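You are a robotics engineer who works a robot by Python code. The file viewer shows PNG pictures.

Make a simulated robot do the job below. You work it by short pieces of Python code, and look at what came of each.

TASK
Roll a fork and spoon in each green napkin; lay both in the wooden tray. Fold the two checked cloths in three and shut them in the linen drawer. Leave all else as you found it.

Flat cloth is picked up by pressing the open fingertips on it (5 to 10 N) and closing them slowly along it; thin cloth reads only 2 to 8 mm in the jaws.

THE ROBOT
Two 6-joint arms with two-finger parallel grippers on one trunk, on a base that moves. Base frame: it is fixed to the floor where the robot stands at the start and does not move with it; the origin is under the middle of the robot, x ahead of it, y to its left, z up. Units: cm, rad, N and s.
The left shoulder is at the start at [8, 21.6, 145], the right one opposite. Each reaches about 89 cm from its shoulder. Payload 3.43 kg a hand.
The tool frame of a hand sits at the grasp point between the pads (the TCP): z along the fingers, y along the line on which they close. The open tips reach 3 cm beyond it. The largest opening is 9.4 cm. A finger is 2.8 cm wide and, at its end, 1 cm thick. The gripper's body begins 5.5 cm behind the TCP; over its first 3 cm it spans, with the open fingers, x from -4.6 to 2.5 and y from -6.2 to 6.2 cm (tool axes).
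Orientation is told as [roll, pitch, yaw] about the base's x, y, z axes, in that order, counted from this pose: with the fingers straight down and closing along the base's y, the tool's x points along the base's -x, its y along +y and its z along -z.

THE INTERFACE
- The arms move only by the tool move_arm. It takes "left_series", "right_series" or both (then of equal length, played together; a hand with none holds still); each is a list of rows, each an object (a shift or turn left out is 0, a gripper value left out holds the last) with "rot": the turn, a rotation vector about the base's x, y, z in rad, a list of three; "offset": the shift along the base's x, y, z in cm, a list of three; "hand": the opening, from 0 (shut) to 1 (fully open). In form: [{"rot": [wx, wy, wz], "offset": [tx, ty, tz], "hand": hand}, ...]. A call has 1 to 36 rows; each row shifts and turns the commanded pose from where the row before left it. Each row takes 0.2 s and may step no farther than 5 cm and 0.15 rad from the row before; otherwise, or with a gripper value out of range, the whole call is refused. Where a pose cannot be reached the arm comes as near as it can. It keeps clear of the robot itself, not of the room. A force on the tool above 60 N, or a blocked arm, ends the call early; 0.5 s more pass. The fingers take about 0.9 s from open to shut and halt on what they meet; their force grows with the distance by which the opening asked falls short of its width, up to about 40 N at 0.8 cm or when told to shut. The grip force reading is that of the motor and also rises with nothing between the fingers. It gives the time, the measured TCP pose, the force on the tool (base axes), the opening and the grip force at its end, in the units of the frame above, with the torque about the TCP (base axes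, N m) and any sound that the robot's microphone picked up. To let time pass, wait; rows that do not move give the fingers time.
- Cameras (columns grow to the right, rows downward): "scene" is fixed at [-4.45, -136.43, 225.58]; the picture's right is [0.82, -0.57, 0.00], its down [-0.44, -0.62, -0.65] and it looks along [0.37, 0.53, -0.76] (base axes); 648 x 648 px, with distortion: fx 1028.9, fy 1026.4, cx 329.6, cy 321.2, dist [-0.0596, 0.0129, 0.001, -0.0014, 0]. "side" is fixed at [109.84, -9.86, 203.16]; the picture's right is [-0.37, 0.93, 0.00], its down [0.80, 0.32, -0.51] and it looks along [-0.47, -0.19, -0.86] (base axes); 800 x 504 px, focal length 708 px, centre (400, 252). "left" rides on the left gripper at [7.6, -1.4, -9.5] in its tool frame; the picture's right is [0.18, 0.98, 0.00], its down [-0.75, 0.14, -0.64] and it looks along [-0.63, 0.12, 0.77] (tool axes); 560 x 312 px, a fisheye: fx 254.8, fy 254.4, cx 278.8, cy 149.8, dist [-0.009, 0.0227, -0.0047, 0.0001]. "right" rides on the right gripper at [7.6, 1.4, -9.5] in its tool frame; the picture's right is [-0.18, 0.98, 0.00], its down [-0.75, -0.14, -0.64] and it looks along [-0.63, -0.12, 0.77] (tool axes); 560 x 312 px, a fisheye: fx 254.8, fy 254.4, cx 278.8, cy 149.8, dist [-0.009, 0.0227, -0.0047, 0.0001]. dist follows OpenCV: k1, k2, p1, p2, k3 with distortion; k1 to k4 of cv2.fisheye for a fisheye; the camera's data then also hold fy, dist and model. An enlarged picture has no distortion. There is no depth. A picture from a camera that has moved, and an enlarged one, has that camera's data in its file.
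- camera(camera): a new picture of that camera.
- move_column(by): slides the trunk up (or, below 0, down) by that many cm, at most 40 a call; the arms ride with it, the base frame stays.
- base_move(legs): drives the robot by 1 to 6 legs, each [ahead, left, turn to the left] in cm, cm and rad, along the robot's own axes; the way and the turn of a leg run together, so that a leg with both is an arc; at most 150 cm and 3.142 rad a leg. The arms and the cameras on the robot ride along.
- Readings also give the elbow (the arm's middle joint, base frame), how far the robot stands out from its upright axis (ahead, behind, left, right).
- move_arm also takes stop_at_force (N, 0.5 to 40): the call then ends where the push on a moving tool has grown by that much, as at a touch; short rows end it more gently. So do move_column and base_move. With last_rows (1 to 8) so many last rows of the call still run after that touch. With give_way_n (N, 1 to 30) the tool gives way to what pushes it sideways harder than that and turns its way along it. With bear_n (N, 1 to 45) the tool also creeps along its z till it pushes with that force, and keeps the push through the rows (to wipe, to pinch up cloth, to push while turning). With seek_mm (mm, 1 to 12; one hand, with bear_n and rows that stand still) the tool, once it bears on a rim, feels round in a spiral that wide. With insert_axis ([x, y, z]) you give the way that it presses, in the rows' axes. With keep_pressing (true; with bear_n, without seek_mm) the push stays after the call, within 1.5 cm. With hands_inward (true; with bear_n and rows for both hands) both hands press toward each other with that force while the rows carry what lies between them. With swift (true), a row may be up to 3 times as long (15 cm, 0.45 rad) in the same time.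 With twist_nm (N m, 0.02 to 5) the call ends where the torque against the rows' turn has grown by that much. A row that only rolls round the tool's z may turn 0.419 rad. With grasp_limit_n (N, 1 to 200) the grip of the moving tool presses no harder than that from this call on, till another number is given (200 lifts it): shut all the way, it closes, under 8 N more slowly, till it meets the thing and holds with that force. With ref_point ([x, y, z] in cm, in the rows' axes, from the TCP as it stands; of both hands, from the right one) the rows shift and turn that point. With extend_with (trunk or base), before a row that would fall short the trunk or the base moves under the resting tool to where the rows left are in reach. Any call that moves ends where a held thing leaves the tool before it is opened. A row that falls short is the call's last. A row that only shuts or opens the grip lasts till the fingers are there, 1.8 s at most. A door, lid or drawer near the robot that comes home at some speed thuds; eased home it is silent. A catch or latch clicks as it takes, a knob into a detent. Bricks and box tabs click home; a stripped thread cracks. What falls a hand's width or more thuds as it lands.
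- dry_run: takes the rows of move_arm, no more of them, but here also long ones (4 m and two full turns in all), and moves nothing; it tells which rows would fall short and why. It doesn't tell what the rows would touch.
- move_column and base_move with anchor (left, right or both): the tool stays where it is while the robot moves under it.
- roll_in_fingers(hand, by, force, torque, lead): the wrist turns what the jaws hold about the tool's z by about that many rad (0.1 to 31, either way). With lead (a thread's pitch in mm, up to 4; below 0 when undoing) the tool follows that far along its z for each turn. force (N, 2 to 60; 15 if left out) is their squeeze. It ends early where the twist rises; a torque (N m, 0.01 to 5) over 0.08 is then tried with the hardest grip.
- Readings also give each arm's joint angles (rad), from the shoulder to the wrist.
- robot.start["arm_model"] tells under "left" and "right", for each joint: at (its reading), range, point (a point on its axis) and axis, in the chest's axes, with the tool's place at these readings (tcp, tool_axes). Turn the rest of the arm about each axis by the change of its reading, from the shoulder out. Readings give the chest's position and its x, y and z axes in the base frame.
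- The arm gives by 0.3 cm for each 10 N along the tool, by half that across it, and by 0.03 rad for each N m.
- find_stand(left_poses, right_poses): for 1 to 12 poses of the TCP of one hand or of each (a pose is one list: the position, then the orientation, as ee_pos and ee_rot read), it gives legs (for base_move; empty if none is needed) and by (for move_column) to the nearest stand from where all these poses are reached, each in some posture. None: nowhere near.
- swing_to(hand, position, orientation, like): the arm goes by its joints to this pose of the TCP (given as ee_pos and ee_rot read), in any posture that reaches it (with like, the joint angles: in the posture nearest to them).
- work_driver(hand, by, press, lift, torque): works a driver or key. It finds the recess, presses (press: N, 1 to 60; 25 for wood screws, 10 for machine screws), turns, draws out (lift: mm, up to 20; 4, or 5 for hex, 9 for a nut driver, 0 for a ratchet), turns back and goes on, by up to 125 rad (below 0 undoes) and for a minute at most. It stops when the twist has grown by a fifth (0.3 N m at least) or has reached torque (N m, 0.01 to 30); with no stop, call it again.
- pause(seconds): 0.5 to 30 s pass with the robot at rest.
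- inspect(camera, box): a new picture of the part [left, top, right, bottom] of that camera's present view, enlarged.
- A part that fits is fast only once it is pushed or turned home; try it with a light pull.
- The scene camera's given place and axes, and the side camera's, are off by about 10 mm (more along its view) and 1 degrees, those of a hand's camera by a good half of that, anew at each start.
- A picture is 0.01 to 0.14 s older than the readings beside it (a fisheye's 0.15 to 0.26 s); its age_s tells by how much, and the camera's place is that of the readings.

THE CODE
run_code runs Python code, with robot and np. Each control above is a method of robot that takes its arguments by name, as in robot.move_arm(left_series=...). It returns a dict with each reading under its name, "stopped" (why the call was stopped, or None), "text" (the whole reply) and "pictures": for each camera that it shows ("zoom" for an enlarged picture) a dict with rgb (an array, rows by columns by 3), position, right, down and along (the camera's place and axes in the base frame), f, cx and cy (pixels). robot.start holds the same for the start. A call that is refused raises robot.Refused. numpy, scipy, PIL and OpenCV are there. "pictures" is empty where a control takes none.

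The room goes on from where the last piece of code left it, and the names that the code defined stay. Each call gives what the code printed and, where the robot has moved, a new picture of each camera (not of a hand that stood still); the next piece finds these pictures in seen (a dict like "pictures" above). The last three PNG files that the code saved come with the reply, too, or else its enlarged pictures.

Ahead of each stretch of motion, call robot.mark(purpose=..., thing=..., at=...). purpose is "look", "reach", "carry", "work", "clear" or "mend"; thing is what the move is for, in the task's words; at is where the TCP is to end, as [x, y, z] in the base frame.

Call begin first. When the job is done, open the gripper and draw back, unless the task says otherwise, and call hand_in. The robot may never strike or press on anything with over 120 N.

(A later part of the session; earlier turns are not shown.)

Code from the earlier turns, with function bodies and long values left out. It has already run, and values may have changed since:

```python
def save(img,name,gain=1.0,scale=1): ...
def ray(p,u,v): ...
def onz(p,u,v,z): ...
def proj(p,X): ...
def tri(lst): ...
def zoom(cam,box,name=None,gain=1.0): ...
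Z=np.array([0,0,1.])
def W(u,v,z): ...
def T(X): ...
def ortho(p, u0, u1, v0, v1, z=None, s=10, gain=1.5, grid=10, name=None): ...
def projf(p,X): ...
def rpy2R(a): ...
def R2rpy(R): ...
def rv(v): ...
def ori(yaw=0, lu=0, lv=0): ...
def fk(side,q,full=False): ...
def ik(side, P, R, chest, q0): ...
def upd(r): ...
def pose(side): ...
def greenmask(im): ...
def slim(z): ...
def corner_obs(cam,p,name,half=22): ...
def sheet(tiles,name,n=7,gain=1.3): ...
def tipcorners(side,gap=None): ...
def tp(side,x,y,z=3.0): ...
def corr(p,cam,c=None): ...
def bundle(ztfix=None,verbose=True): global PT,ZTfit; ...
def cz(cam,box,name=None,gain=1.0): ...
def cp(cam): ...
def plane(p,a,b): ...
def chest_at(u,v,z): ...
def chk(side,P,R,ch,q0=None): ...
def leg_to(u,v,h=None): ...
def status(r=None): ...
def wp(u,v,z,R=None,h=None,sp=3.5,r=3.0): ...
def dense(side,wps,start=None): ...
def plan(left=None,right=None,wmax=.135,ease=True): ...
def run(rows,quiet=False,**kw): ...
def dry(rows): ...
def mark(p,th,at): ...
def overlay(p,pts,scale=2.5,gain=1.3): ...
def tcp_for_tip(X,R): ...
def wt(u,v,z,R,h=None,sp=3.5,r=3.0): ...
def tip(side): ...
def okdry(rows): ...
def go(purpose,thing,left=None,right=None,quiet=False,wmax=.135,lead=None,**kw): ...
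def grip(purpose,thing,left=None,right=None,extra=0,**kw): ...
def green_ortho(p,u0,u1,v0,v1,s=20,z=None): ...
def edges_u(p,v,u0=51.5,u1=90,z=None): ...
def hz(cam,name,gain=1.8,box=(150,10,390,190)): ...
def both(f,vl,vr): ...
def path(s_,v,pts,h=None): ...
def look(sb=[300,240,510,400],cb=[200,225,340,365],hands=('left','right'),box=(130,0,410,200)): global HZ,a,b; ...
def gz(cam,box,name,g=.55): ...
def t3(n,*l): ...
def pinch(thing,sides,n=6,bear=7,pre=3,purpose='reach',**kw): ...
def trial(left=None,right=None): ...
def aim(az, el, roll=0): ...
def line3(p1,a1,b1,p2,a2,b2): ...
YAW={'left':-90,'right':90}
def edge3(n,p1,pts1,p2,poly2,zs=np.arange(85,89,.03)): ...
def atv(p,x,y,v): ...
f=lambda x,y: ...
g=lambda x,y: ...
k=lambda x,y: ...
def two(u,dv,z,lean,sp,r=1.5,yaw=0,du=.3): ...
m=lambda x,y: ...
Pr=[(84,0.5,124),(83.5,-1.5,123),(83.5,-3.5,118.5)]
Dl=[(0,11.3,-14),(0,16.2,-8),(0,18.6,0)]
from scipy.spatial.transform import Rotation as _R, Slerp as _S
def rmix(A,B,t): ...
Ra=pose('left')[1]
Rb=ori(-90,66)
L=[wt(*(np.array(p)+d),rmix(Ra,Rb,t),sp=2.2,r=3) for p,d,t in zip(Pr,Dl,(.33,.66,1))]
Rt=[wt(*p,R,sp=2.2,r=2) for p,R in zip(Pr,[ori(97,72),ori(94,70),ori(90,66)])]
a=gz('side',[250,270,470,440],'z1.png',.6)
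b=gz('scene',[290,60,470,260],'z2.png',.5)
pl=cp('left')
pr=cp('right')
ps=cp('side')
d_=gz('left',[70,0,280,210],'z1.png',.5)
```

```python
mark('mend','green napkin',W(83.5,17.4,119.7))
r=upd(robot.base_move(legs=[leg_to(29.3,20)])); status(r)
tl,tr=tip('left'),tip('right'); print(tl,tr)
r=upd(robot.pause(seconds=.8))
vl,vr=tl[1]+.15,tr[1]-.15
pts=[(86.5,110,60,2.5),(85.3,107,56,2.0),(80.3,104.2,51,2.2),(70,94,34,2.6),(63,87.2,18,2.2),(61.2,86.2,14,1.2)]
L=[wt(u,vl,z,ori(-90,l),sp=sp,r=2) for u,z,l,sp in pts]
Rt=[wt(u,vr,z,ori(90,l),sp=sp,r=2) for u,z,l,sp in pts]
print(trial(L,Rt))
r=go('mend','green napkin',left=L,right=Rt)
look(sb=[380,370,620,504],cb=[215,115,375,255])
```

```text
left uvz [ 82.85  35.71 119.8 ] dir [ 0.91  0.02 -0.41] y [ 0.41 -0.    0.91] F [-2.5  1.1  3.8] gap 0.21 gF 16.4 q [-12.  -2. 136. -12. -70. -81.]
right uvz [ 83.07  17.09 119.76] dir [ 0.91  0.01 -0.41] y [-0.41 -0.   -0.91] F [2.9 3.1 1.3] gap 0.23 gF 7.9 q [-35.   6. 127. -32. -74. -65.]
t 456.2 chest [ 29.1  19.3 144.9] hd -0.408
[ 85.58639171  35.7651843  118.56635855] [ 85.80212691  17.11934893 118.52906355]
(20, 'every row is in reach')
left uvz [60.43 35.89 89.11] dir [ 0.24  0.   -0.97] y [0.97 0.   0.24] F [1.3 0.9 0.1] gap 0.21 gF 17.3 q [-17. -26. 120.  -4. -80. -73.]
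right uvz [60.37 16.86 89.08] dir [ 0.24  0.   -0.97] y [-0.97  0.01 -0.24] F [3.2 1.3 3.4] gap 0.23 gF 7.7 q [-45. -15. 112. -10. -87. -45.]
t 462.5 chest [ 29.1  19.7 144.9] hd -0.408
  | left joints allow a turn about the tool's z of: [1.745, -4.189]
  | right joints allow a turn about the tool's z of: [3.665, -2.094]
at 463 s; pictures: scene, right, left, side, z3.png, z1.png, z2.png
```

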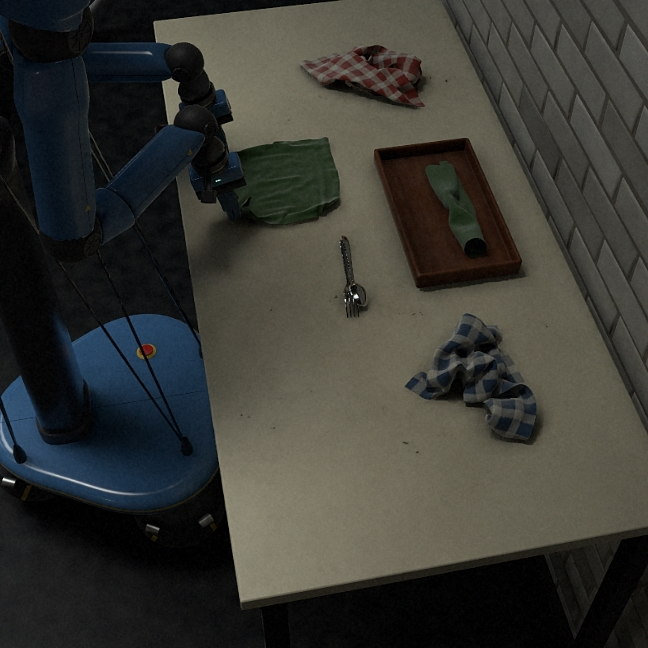

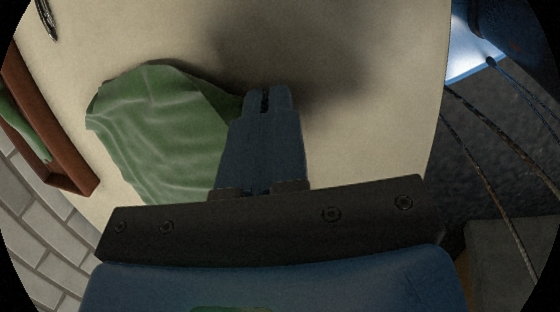

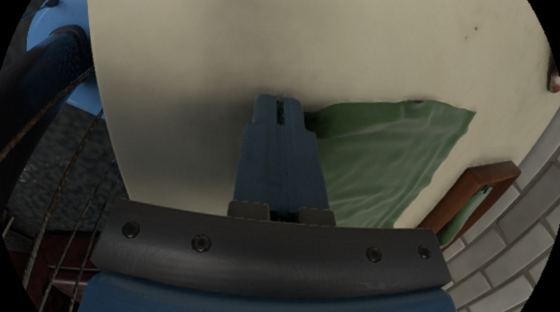

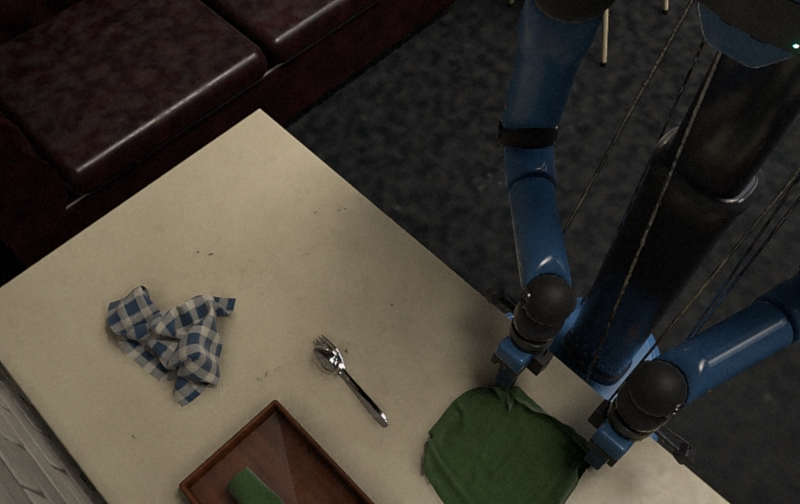

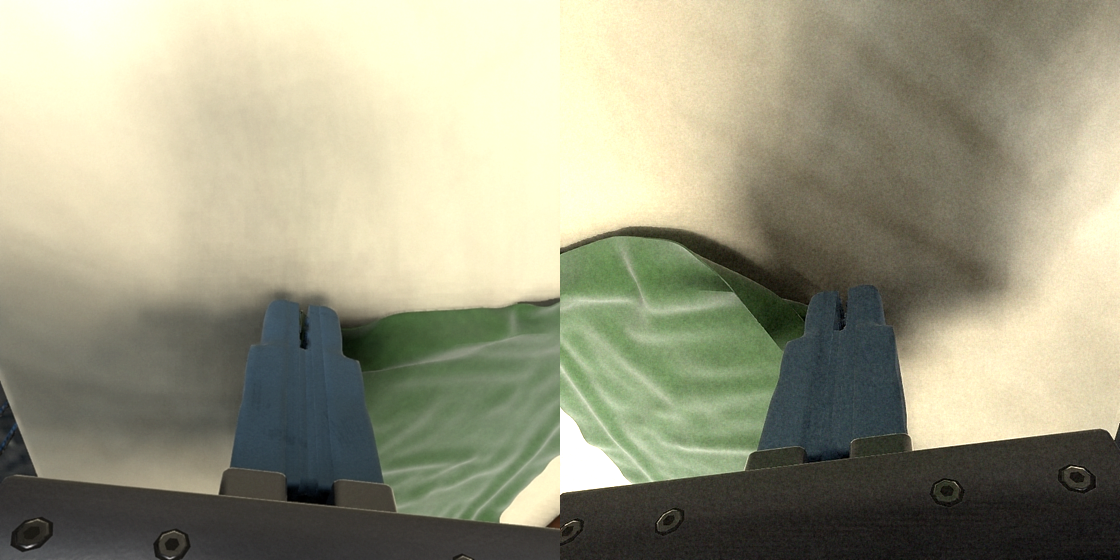

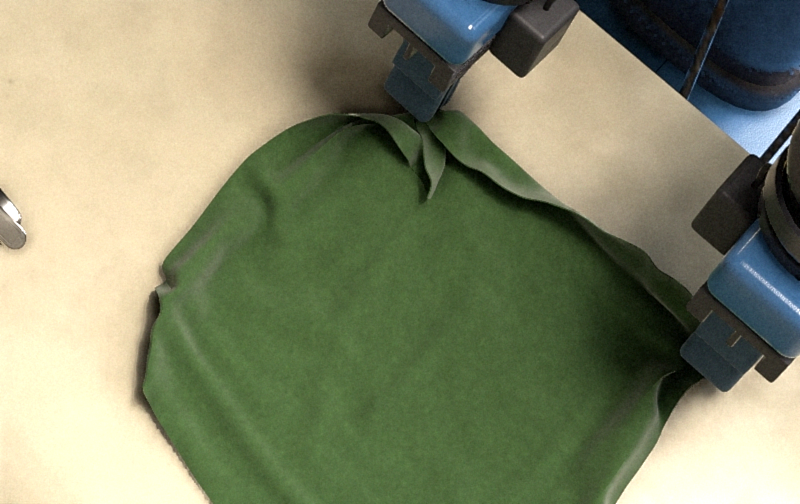

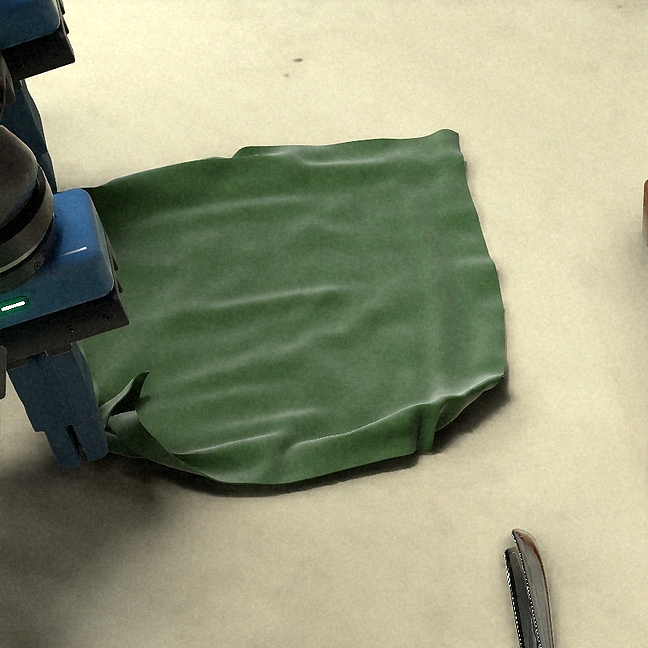

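```python
r=grip('mend','green napkin',left=.17,right=.17,quiet=True)
L=[wt(60.6,35.9,85.85,ori(-90,12),sp=1.2,r=.5),wt(57.4,36.3,85.75,ori(-90,4),sp=1.4,r=.8),wt(57.2,36.6,89,ori(-90,3),sp=2,r=1.5),wt(59.5,41,91.5,ori(-90,2),h=.3,sp=3)]
Rt=[wt(60.6,16.9,85.85,ori(90,12),sp=1.2,r=.5),wt(57.4,16.6,85.75,ori(90,4),sp=1.4,r=.8),wt(57.2,16.4,89,ori(90,3),sp=2,r=1.5),wt(60.5,12,91.5,ori(70,2),h=.17,sp=3)]
print(trial(L,Rt))
r=go('mend','green napkin',left=L,right=Rt)
look(sb=[400,360,620,504],cb=[215,115,375,255],hands=())
im=ortho(a,52,88,8,44,z=85.3,s=18,gain=1.1,grid=5,name='o.png')
```

```text
(8, 'every row is in reach')
left uvz [59.36 41.05 94.54] dir [ 0.04 -0.   -1.  ] y [1.   0.   0.04] F [0.8 0.1 0.6] gap 2.9 gF 0.0 q [  -1.  -22.  128.    0. -104.  -89.]
right uvz [60.43 11.99 94.48] dir [ 0.03 -0.   -1.  ] y [-0.94  0.34 -0.03] F [ 1.8  1.7 -0.4] gap 1.61 gF 0.0 q [ -31.  -14.  121.   -1. -106.  -39.]
t 466.1 chest [ 29.1  19.7 144.9] hd -0.408
  | left joints allow a turn about the tool's z of: [1.396, -4.538]
  | right joints allow a turn about the tool's z of: [3.665, -2.269]
at 466 s; pictures: scene, right, left, side, z1.png, z2.png, o.png
```

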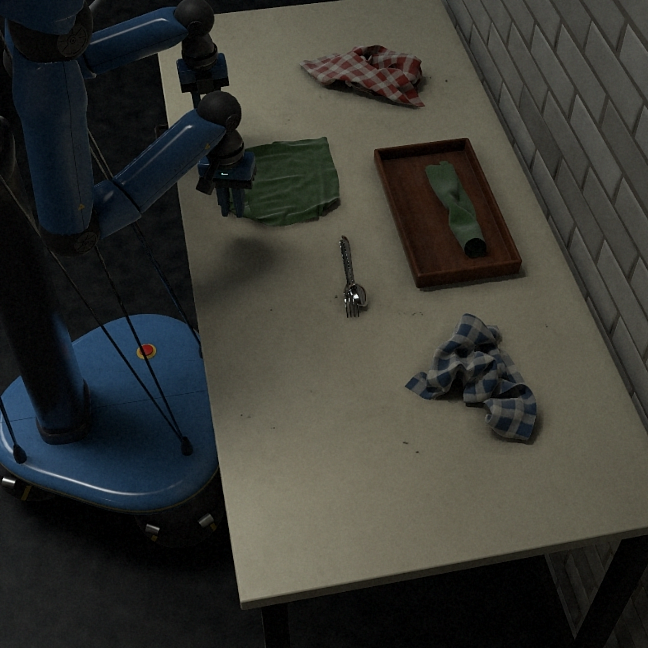

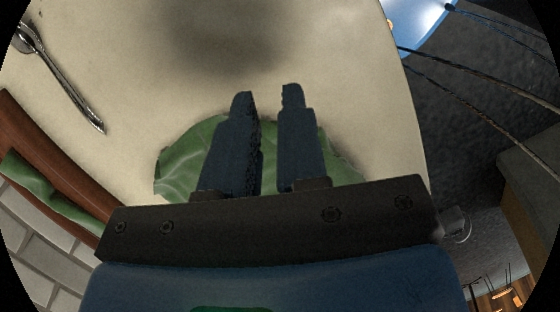

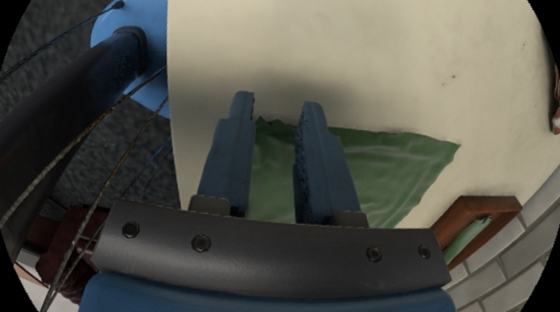

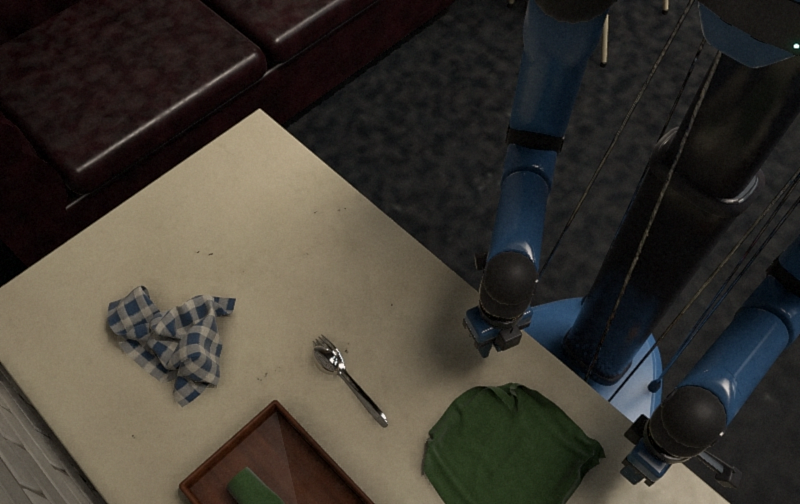

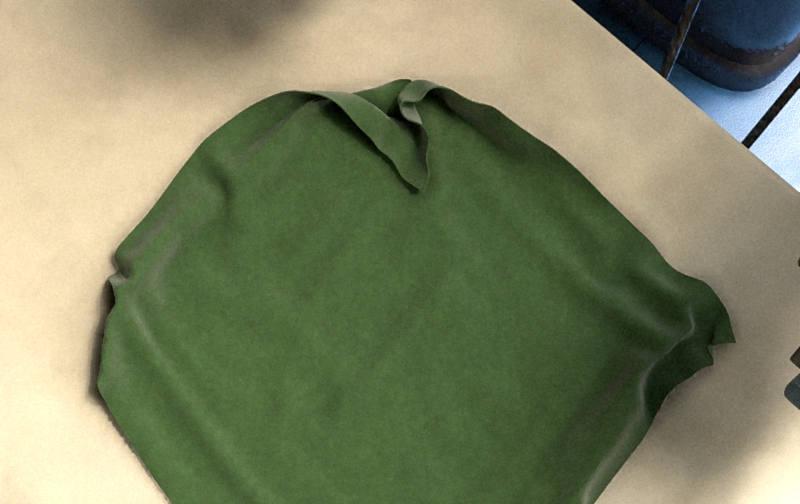

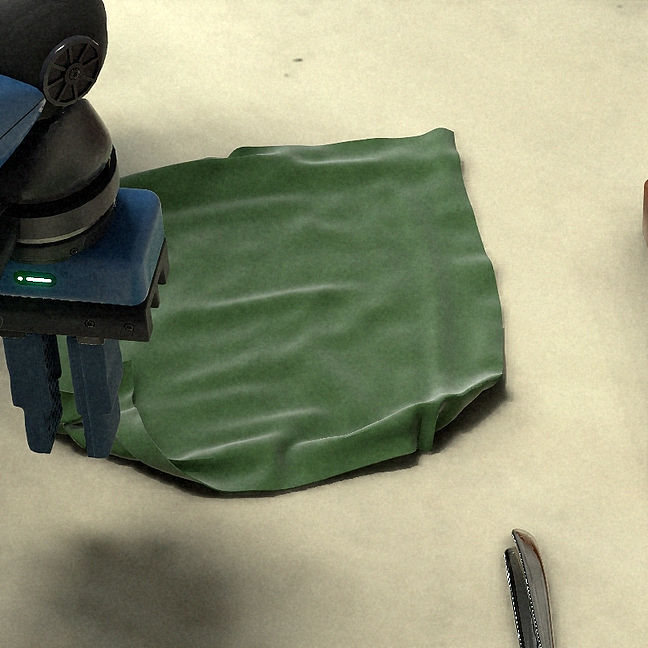

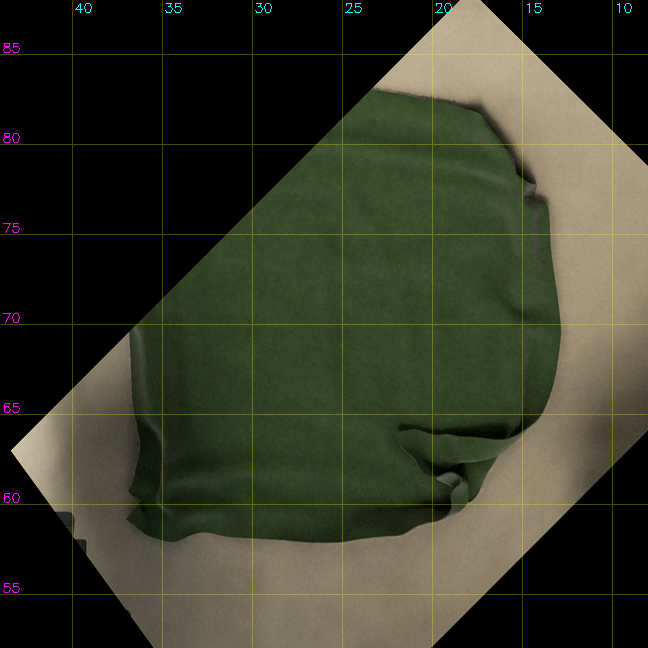

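```python
e2=gz('scene',[228,185,278,235],'z2.png',.45)
e3=gz('side',[470,372,545,425],'z1.png',.5)
e1=gz('right',[215,85,365,200],'z3.png',.5)
```

```text
at 466 s; pictures: z2.png, z1.png, z3.png
```

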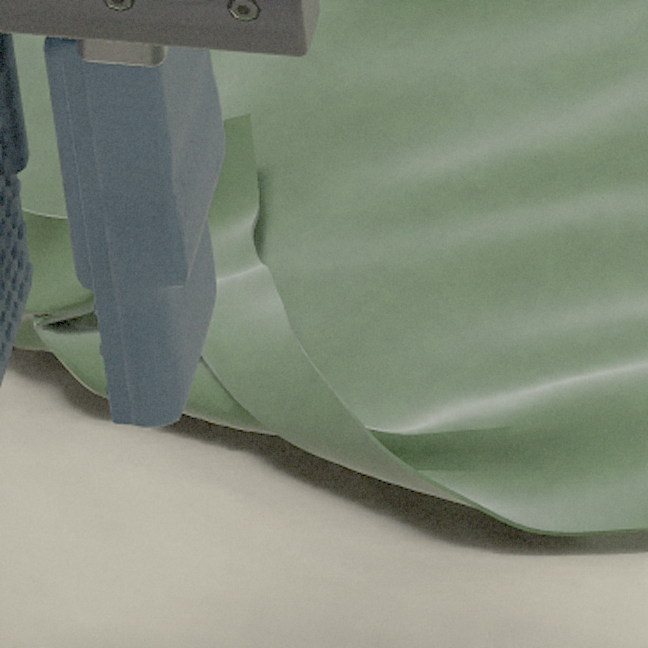

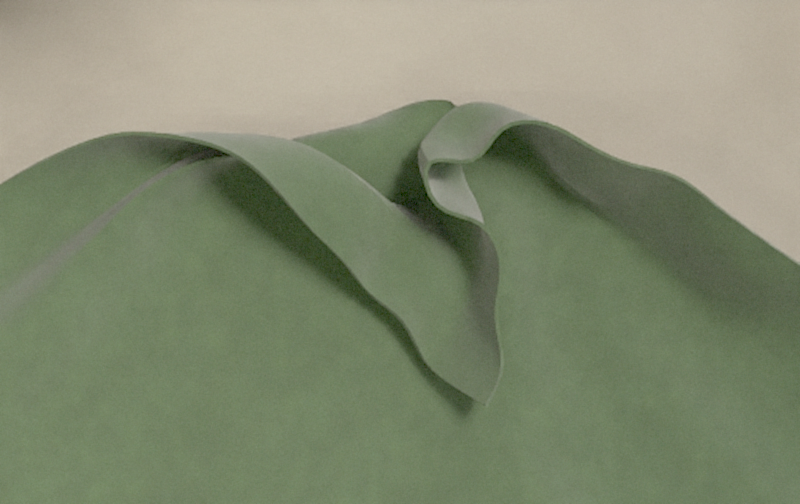

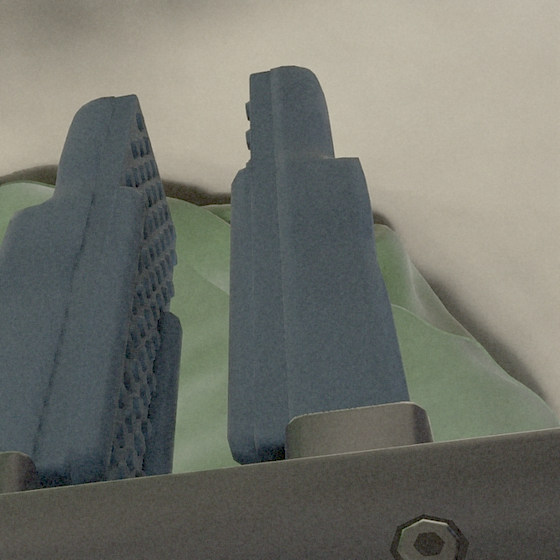

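```python
t3('tip',(e3,486,404),(e2,249,114))
t3('edge kink',(e3,402,320),(e2,262,262))
t3('crumple',(e3,452,105),(e2,35,320))
Rt=[wt(63.2,19,89,ori(88),h=.36,sp=2.5,r=1.2),wt(63.3,20.3,87.3,ori(90),h=.36,sp=1.6,r=.6),wt(63.3,20.3,85.42,ori(90),h=.36,sp=1)]
r=go('mend','green napkin',right=Rt,quiet=True)
r=run({'right':[dict(hand=h_) for h_ in(.24,.12,0)]+[dict(),dict(),dict()]},grasp_limit_n=6)
look(sb=[440,360,570,450],cb=[228,175,288,235],hands=('right',))
```

```text
tip [64.2 22.1 86.1] [0.0, 0.0]
edge kink [63.9 19.9 85.2] [0.14, 0.14]
crumple [60.4 18.1 86.2] [0.03, 0.03]
left uvz [59.35 41.05 94.53] dir [ 0.04 -0.   -1.  ] y [1.   0.   0.04] F [0.7 0.3 0.5] gap 2.9 gF 0.1 q [  -1.  -22.  128.    0. -104.  -89.]
right uvz [63.31 20.3  88.5 ] dir [-0. -0. -1.] y [-1.  0.  0.] F [ 2.6 -0.3  1.7] gap 0.21 gF 16.6 q [-40.  -2. 100.  -0. -98. -50.]
t 471.5 chest [ 29.1  19.7 144.9] hd -0.408
  | left_mean force: [0.81, -0.18, 0.58]
  | right_mean force: [1.16, -0.82, 1.23]
  | right joints allow a turn about the tool's z of: [3.84, -2.094]
at 472 s; pictures: scene, right, side, z3.png, z1.png, z2.png
```

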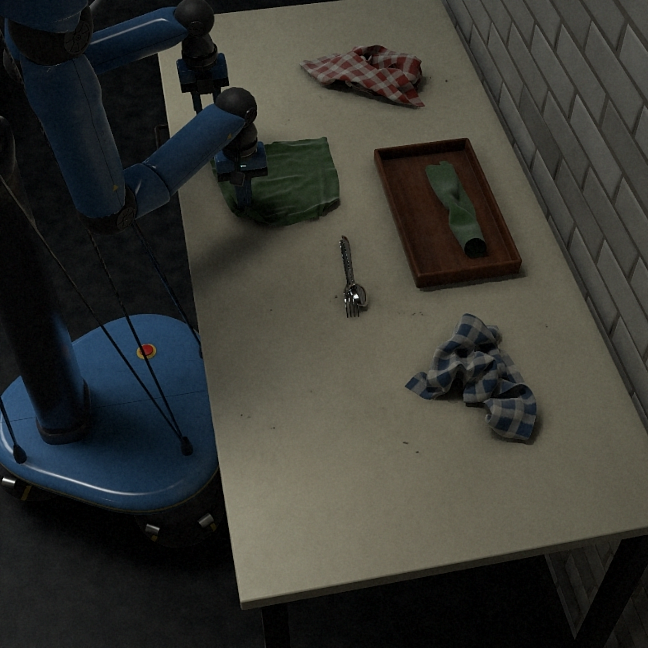

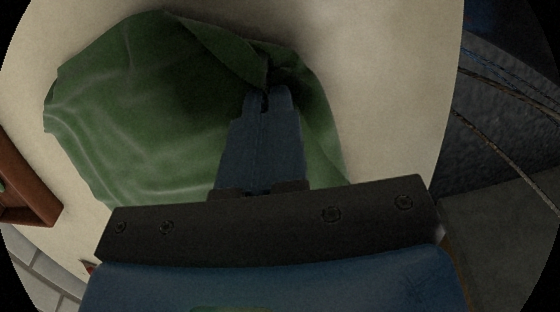

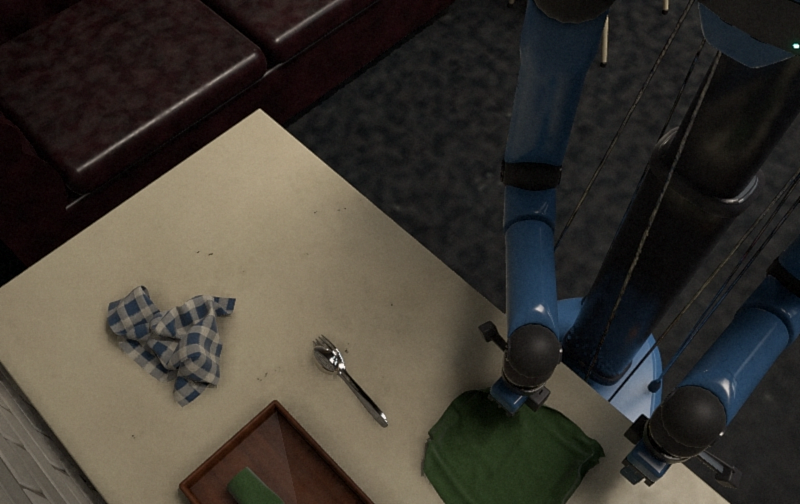

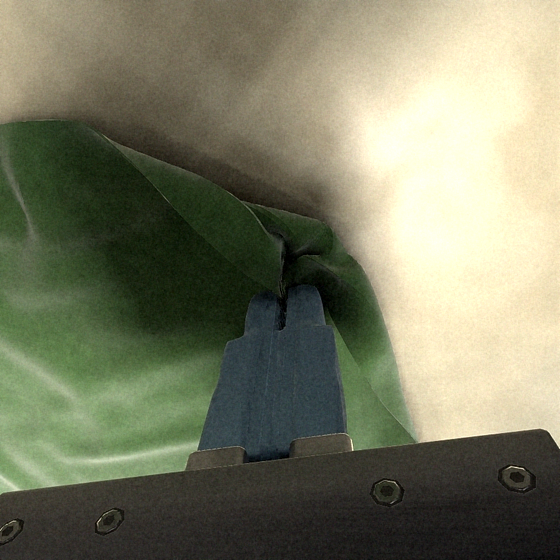

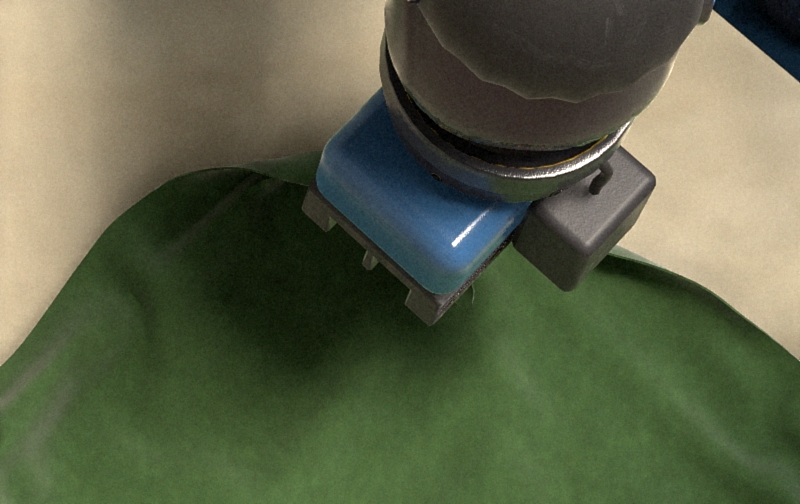

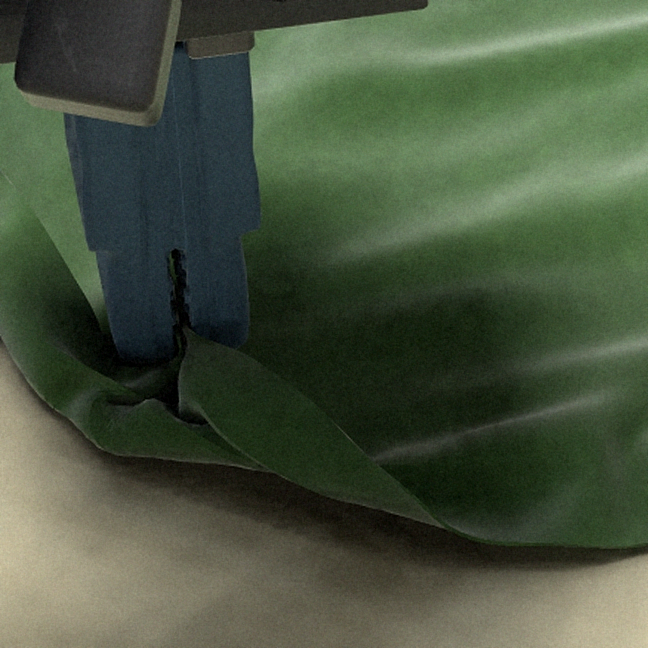

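```python
Rt=[wt(62.6,19,88.6,ori(108),sp=1.3,r=1.5),wt(60.3,15.6,88.6,ori(140),sp=1.3,r=1.5),wt(59.0,13.6,85.85,ori(160),sp=1.1)]
print(trial(None,Rt))
r=go('mend','green napkin',right=Rt,quiet=True)
r=grip('mend','green napkin',right=.17,quiet=True)
Rt=[wt(58,11.3,85.75,ori(160),sp=1.2,r=.6),wt(58.5,9.5,89,ori(150),h=.2,sp=2,r=1.5),wt(64,0,91,ori(105),h=.25,sp=3)]
r=go('mend','green napkin',right=Rt)
look(sb=[400,360,620,504],cb=[215,115,375,255],hands=())
im=ortho(a,52,88,8,44,z=85.3,s=18,gain=1.1,grid=5,name='o.png')
```

```text
(11, 'every row is in reach')
left uvz [59.36 41.04 94.53] dir [ 0.04 -0.   -1.  ] y [1.   0.   0.04] F [0.8 0.1 0.5] gap 2.9 gF 0.0 q [  -1.  -22.  128.    0. -104.  -89.]
right uvz [6.400e+01 3.000e-02 9.401e+01] dir [ 0.01 -0.   -1.  ] y [-0.97 -0.26 -0.01] F [ 0.6  1.  -0.3] gap 2.21 gF 0.0 q [  -4.  -13.  120.   -0. -107. -101.]
t 477.8 chest [ 29.1  19.7 144.9] hd -0.408
  | right joints allow a turn about the tool's z of: [4.712, -1.222]
at 478 s; pictures: scene, right, side, z1.png, z2.png, o.png
```

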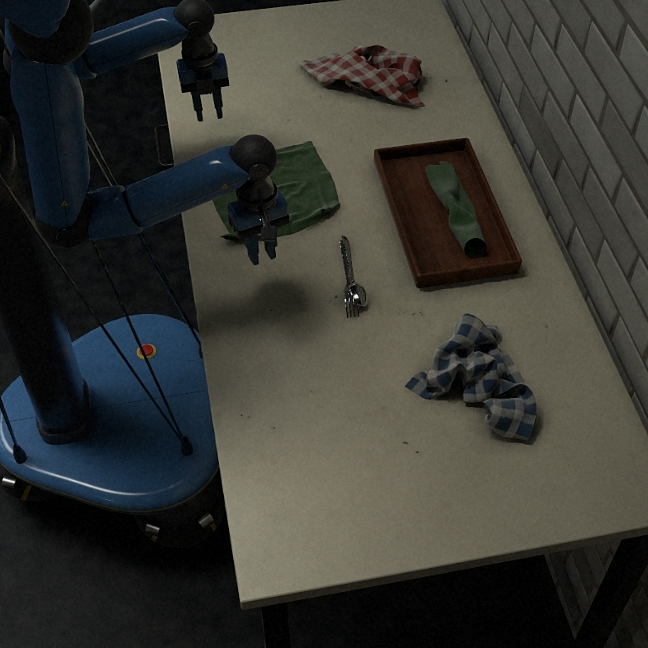

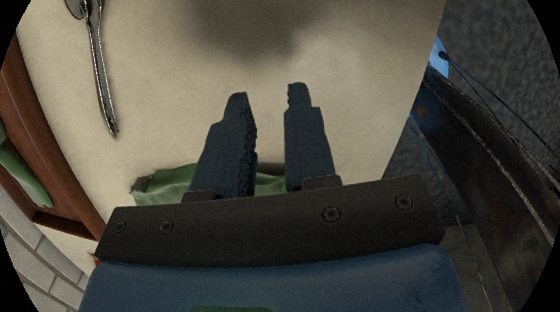

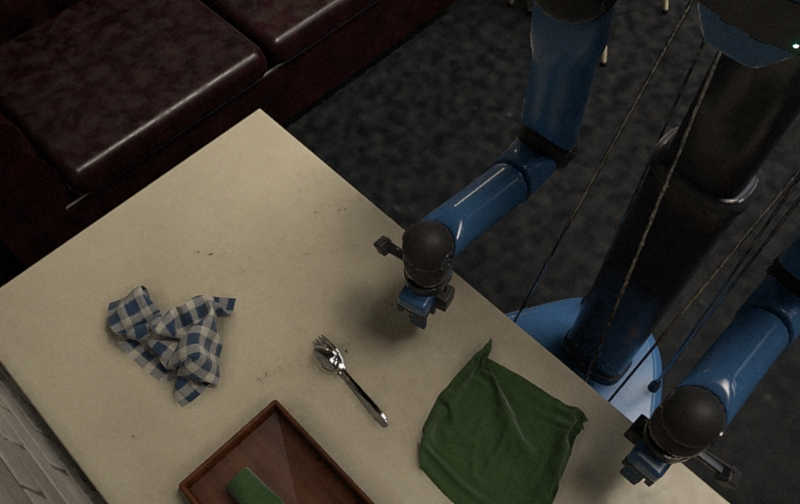

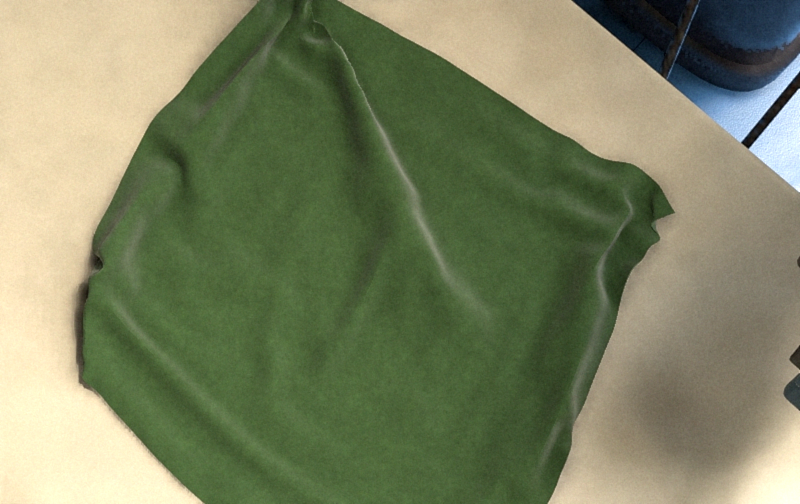

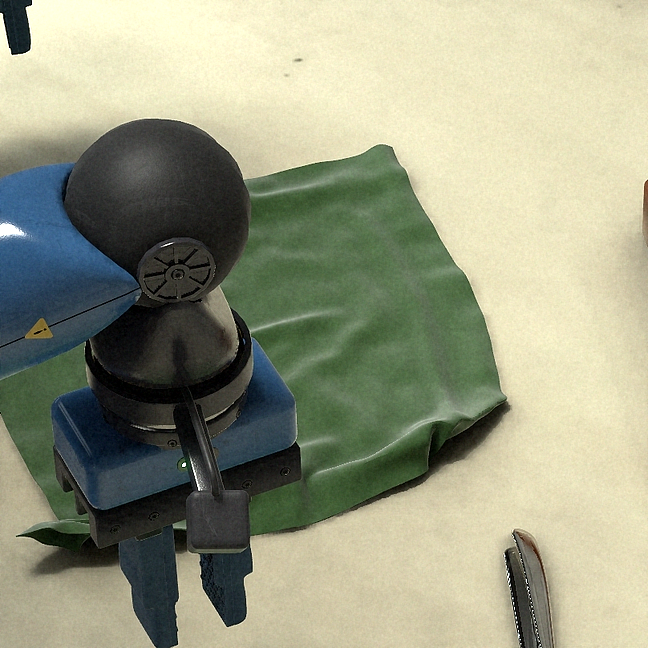

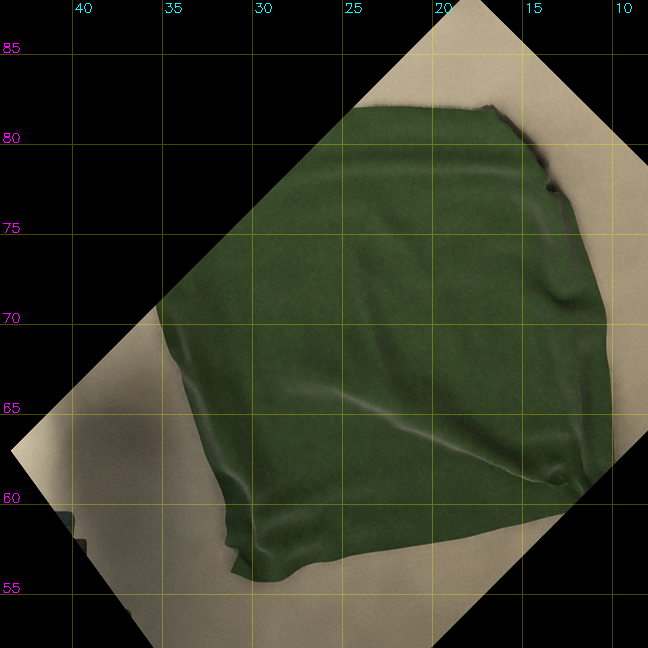

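```python
ps=cp('side'); im1=ortho(ps,50,88,4,42,z=85.3,s=16,gain=2.2,grid=5); im2=ortho(b,50,88,4,42,z=85.3,s=16,gain=1.1,grid=5)
save(np.hstack([im1,im2]),'o.png',1)
a=gz('side',[295,328,410,432],'z1.png',.7)
b=gz('scene',[310,230,400,322],'z2.png',.6)
```

```text
at 478 s; pictures: o.png, z1.png, z2.png
```

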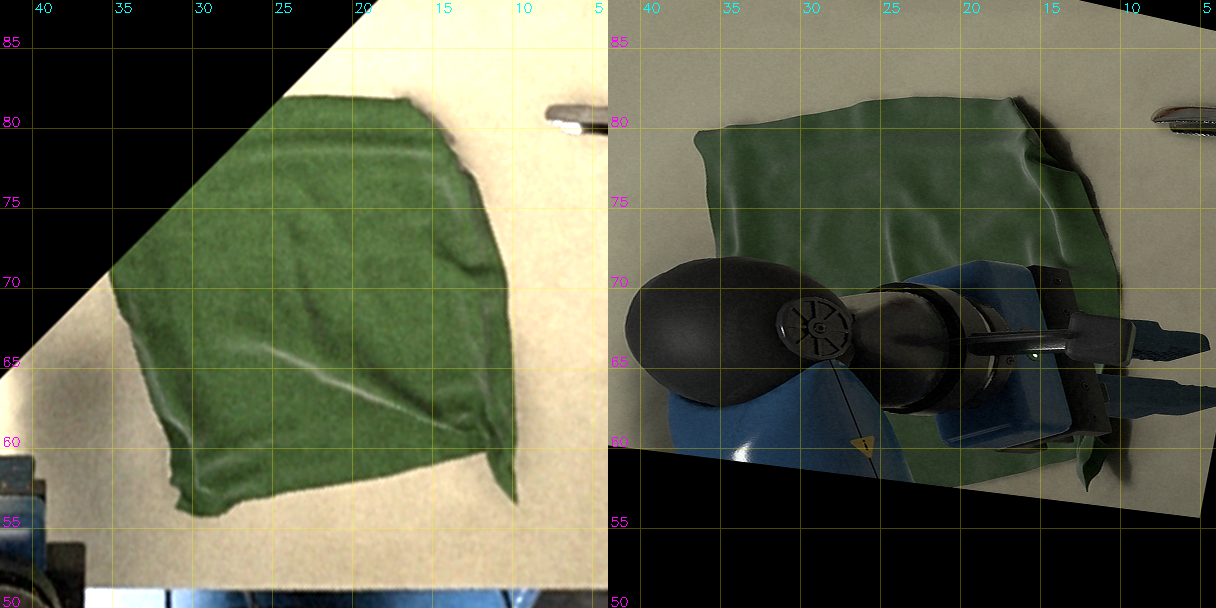

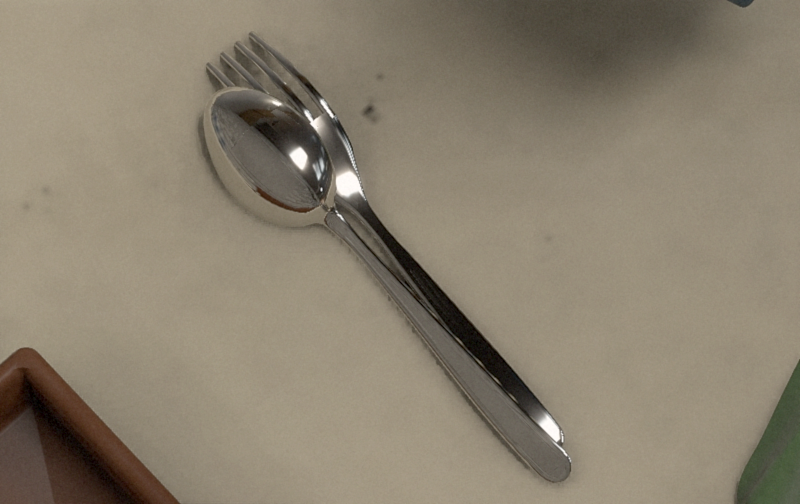

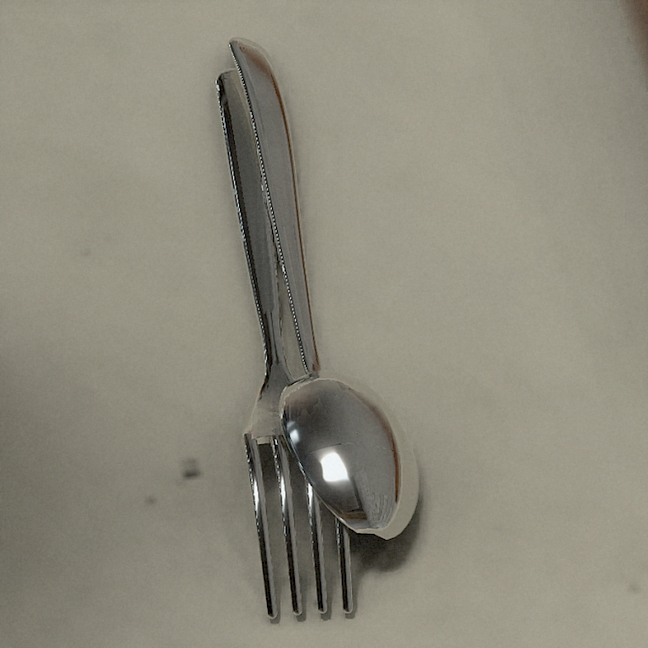

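```python
t3('tine near',(a,251,35),(b,273,616))
t3('tine far',(a,208,66),(b,348,612))
t3('fork slot near',(a,335,115),(b,252,436))
t3('fork neck',(a,368,215),(b,272,372))
t3('fork end',(a,560,440),(b,228,73))
t3('spoon tip',(a,214,95),(b,372,535))
t3('spoon neck',(a,328,215),(b,311,376))
t3('spoon end',(a,563,478),(b,243,40))
edge3('fork near edge',b,[(262,350),(252,280),(238,200),(225,130)],a,[(368,203),(400,243),(450,300),(500,358),(550,415),(563,435)])
edge3('spoon far edge',b,[(316,340),(306,270),(298,200),(288,120)],a,[(322,224),(360,268),(420,340),(480,412),(535,472)])
```

```text
tine near [ 77.5 -12.1  85.1] [0.02, 0.02]
tine far [ 79.4 -12.3  85. ] [0.03, 0.03]
fork slot near [77.8 -7.1 86.4] [0.09, 0.09]
fork neck [79.1 -3.9 85. ] [0.03, 0.03]
fork end [80.1  6.9 85.2] [0.03, 0.03]
spoon tip [ 80.3 -10.9  86.2] [0.0, 0.0]
spoon neck [80.1 -4.7 85.5] [0.16, 0.16]
spoon end [80.9  8.  85.2] [0.09, 0.09]
fork near edge [79.   -3.17 85.12] 0.1
fork near edge [79.22 -0.78 85.24] 0.0
fork near edge [79.44  2.14 85.24] 0.1
fork near edge [79.62  4.77 85.21] 0.0
spoon far edge [80.49 -2.99 85.  ] 5.7
spoon far edge [80.75 -0.48 85.  ] 4.5
spoon far edge [81.07  2.06 85.  ] 1.9
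spoon far edge [81.38  4.87 85.15] 0.1
at 478 s; pictures: none, as the robot has not moved
```

```python
TQ=np.radians(9); RQ=rv(Z*TQ)
def Q(up,vp): return up*np.cos(TQ)-vp*np.sin(TQ), up*np.sin(TQ)+vp*np.cos(TQ)
def QT(X): return np.array([X[0]*np.cos(TQ)+X[1]*np.sin(TQ),-X[0]*np.sin(TQ)+X[1]*np.cos(TQ),X[2]])
def wq(up,vp,z,R,**k): return wt(*Q(up,vp),z,RQ@R,**k)
def pathq(s_,v,pts,r=1.5): return [wq(p[0],v,p[1],ori(YAW[s_],p[2]),h=(p[4] if len(p)>4 else None),sp=p[3],r=r) for p in pts]
r=go('reach','fork and spoon',right=[wt(78.5,.8,90,ori(87),h=.3,r=2),wt(80.0,1,87.6,ori(85),h=.3,sp=2)])
look(sb=None,cb=None,hands=('right',))
```

```text
left uvz [59.34 41.04 94.53] dir [ 0.04 -0.   -1.  ] y [1.   0.   0.04] F [0.6 0.1 0.5] gap 2.9 gF 0.0 q [  -1.  -22.  128.    0. -104.  -89.]
right uvz [79.94  0.96 90.56] dir [-0.  0. -1.] y [-1.    0.08  0.  ] F [ 2.1 -0.2  0.9] gap 2.81 gF 0.1 q [ -3.  12.  87.   0. -98. -82.]
t 479.6 chest [ 29.1  19.7 144.9] hd -0.408
  | right joints allow a turn about the tool's z of: [4.363, -1.571]
at 480 s; pictures: scene, right, side, z3.png
```

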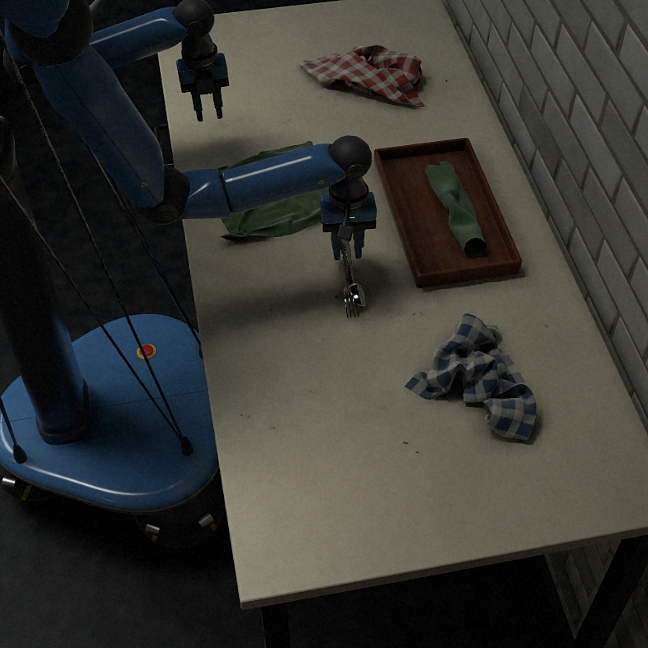

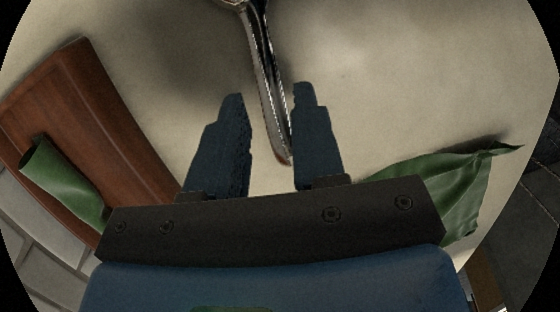

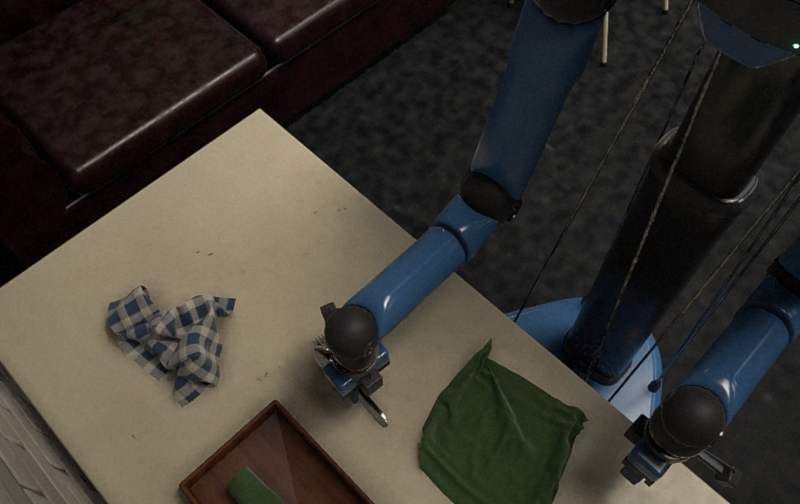

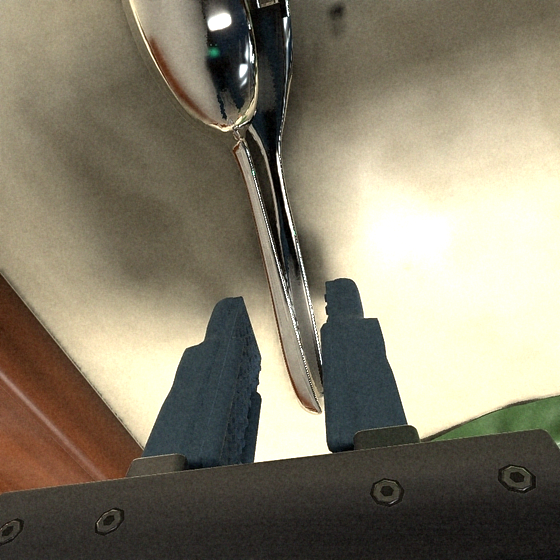

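```python
h=HZ['right']; A_=T(onz(h,265,262,85.1)); B_=T(onz(h,301,258,85.2)); print(A_.round(2),B_.round(2))
uc=(A_[0]+B_[0])/2-.12+ (1-(A_[1]+B_[1])/2)*.087
r=go('reach','fork and spoon',right=[wt(uc,1,85.0,ori(85),h=.28,sp=1.1)])
r=run({'right':[dict(hand=h_) for h_ in(.22,.16,.1,0)]+[dict(),dict(),dict()]},grasp_limit_n=25)
look(sb=[295,328,410,432],cb=[310,230,400,322],hands=('right',))
```

```text
[80.62 -0.61 85.1 ] [79.19 -0.43 85.2 ]
left uvz [59.36 41.04 94.53] dir [ 0.04 -0.   -1.  ] y [1.   0.   0.04] F [0.8 0.  0.3] gap 2.9 gF 0.0 q [  -1.  -22.  128.    0. -104.  -89.]
right uvz [79.99  0.96 88.07] dir [-0.  0. -1.] y [-1.    0.09  0.  ] F [ 1.3 -1.4  0.6] gap 2.81 gF 0.1 q [ -3.  12.  82.   0. -94. -81.]
t 480.8 chest [ 29.1  19.7 144.9] hd -0.408
  | right joints allow a turn about the tool's z of: [4.363, -1.571]
left uvz [59.36 41.04 94.53] dir [ 0.04 -0.   -1.  ] y [1.   0.   0.04] F [0.8 0.1 0.5] gap 2.9 gF 0.0 q [  -1.  -22.  128.    0. -104.  -89.]
right uvz [79.96  1.   88.11] dir [-0.  0. -1.] y [-1.    0.09  0.  ] F [2.1 0.4 1.4] gap 0.9 gF 25.2 q [ -3.  12.  82.   0. -94. -81.]
t 482.8 chest [ 29.1  19.7 144.9] hd -0.408
  | left_mean force: [0.74, -0.25, 0.43]
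  | right_mean force: [1.71, -1.22, 1.26]
  | right joints allow a turn about the tool's z of: [4.363, -1.571]
at 483 s; pictures: scene, right, side, z3.png, z1.png, z2.png
```

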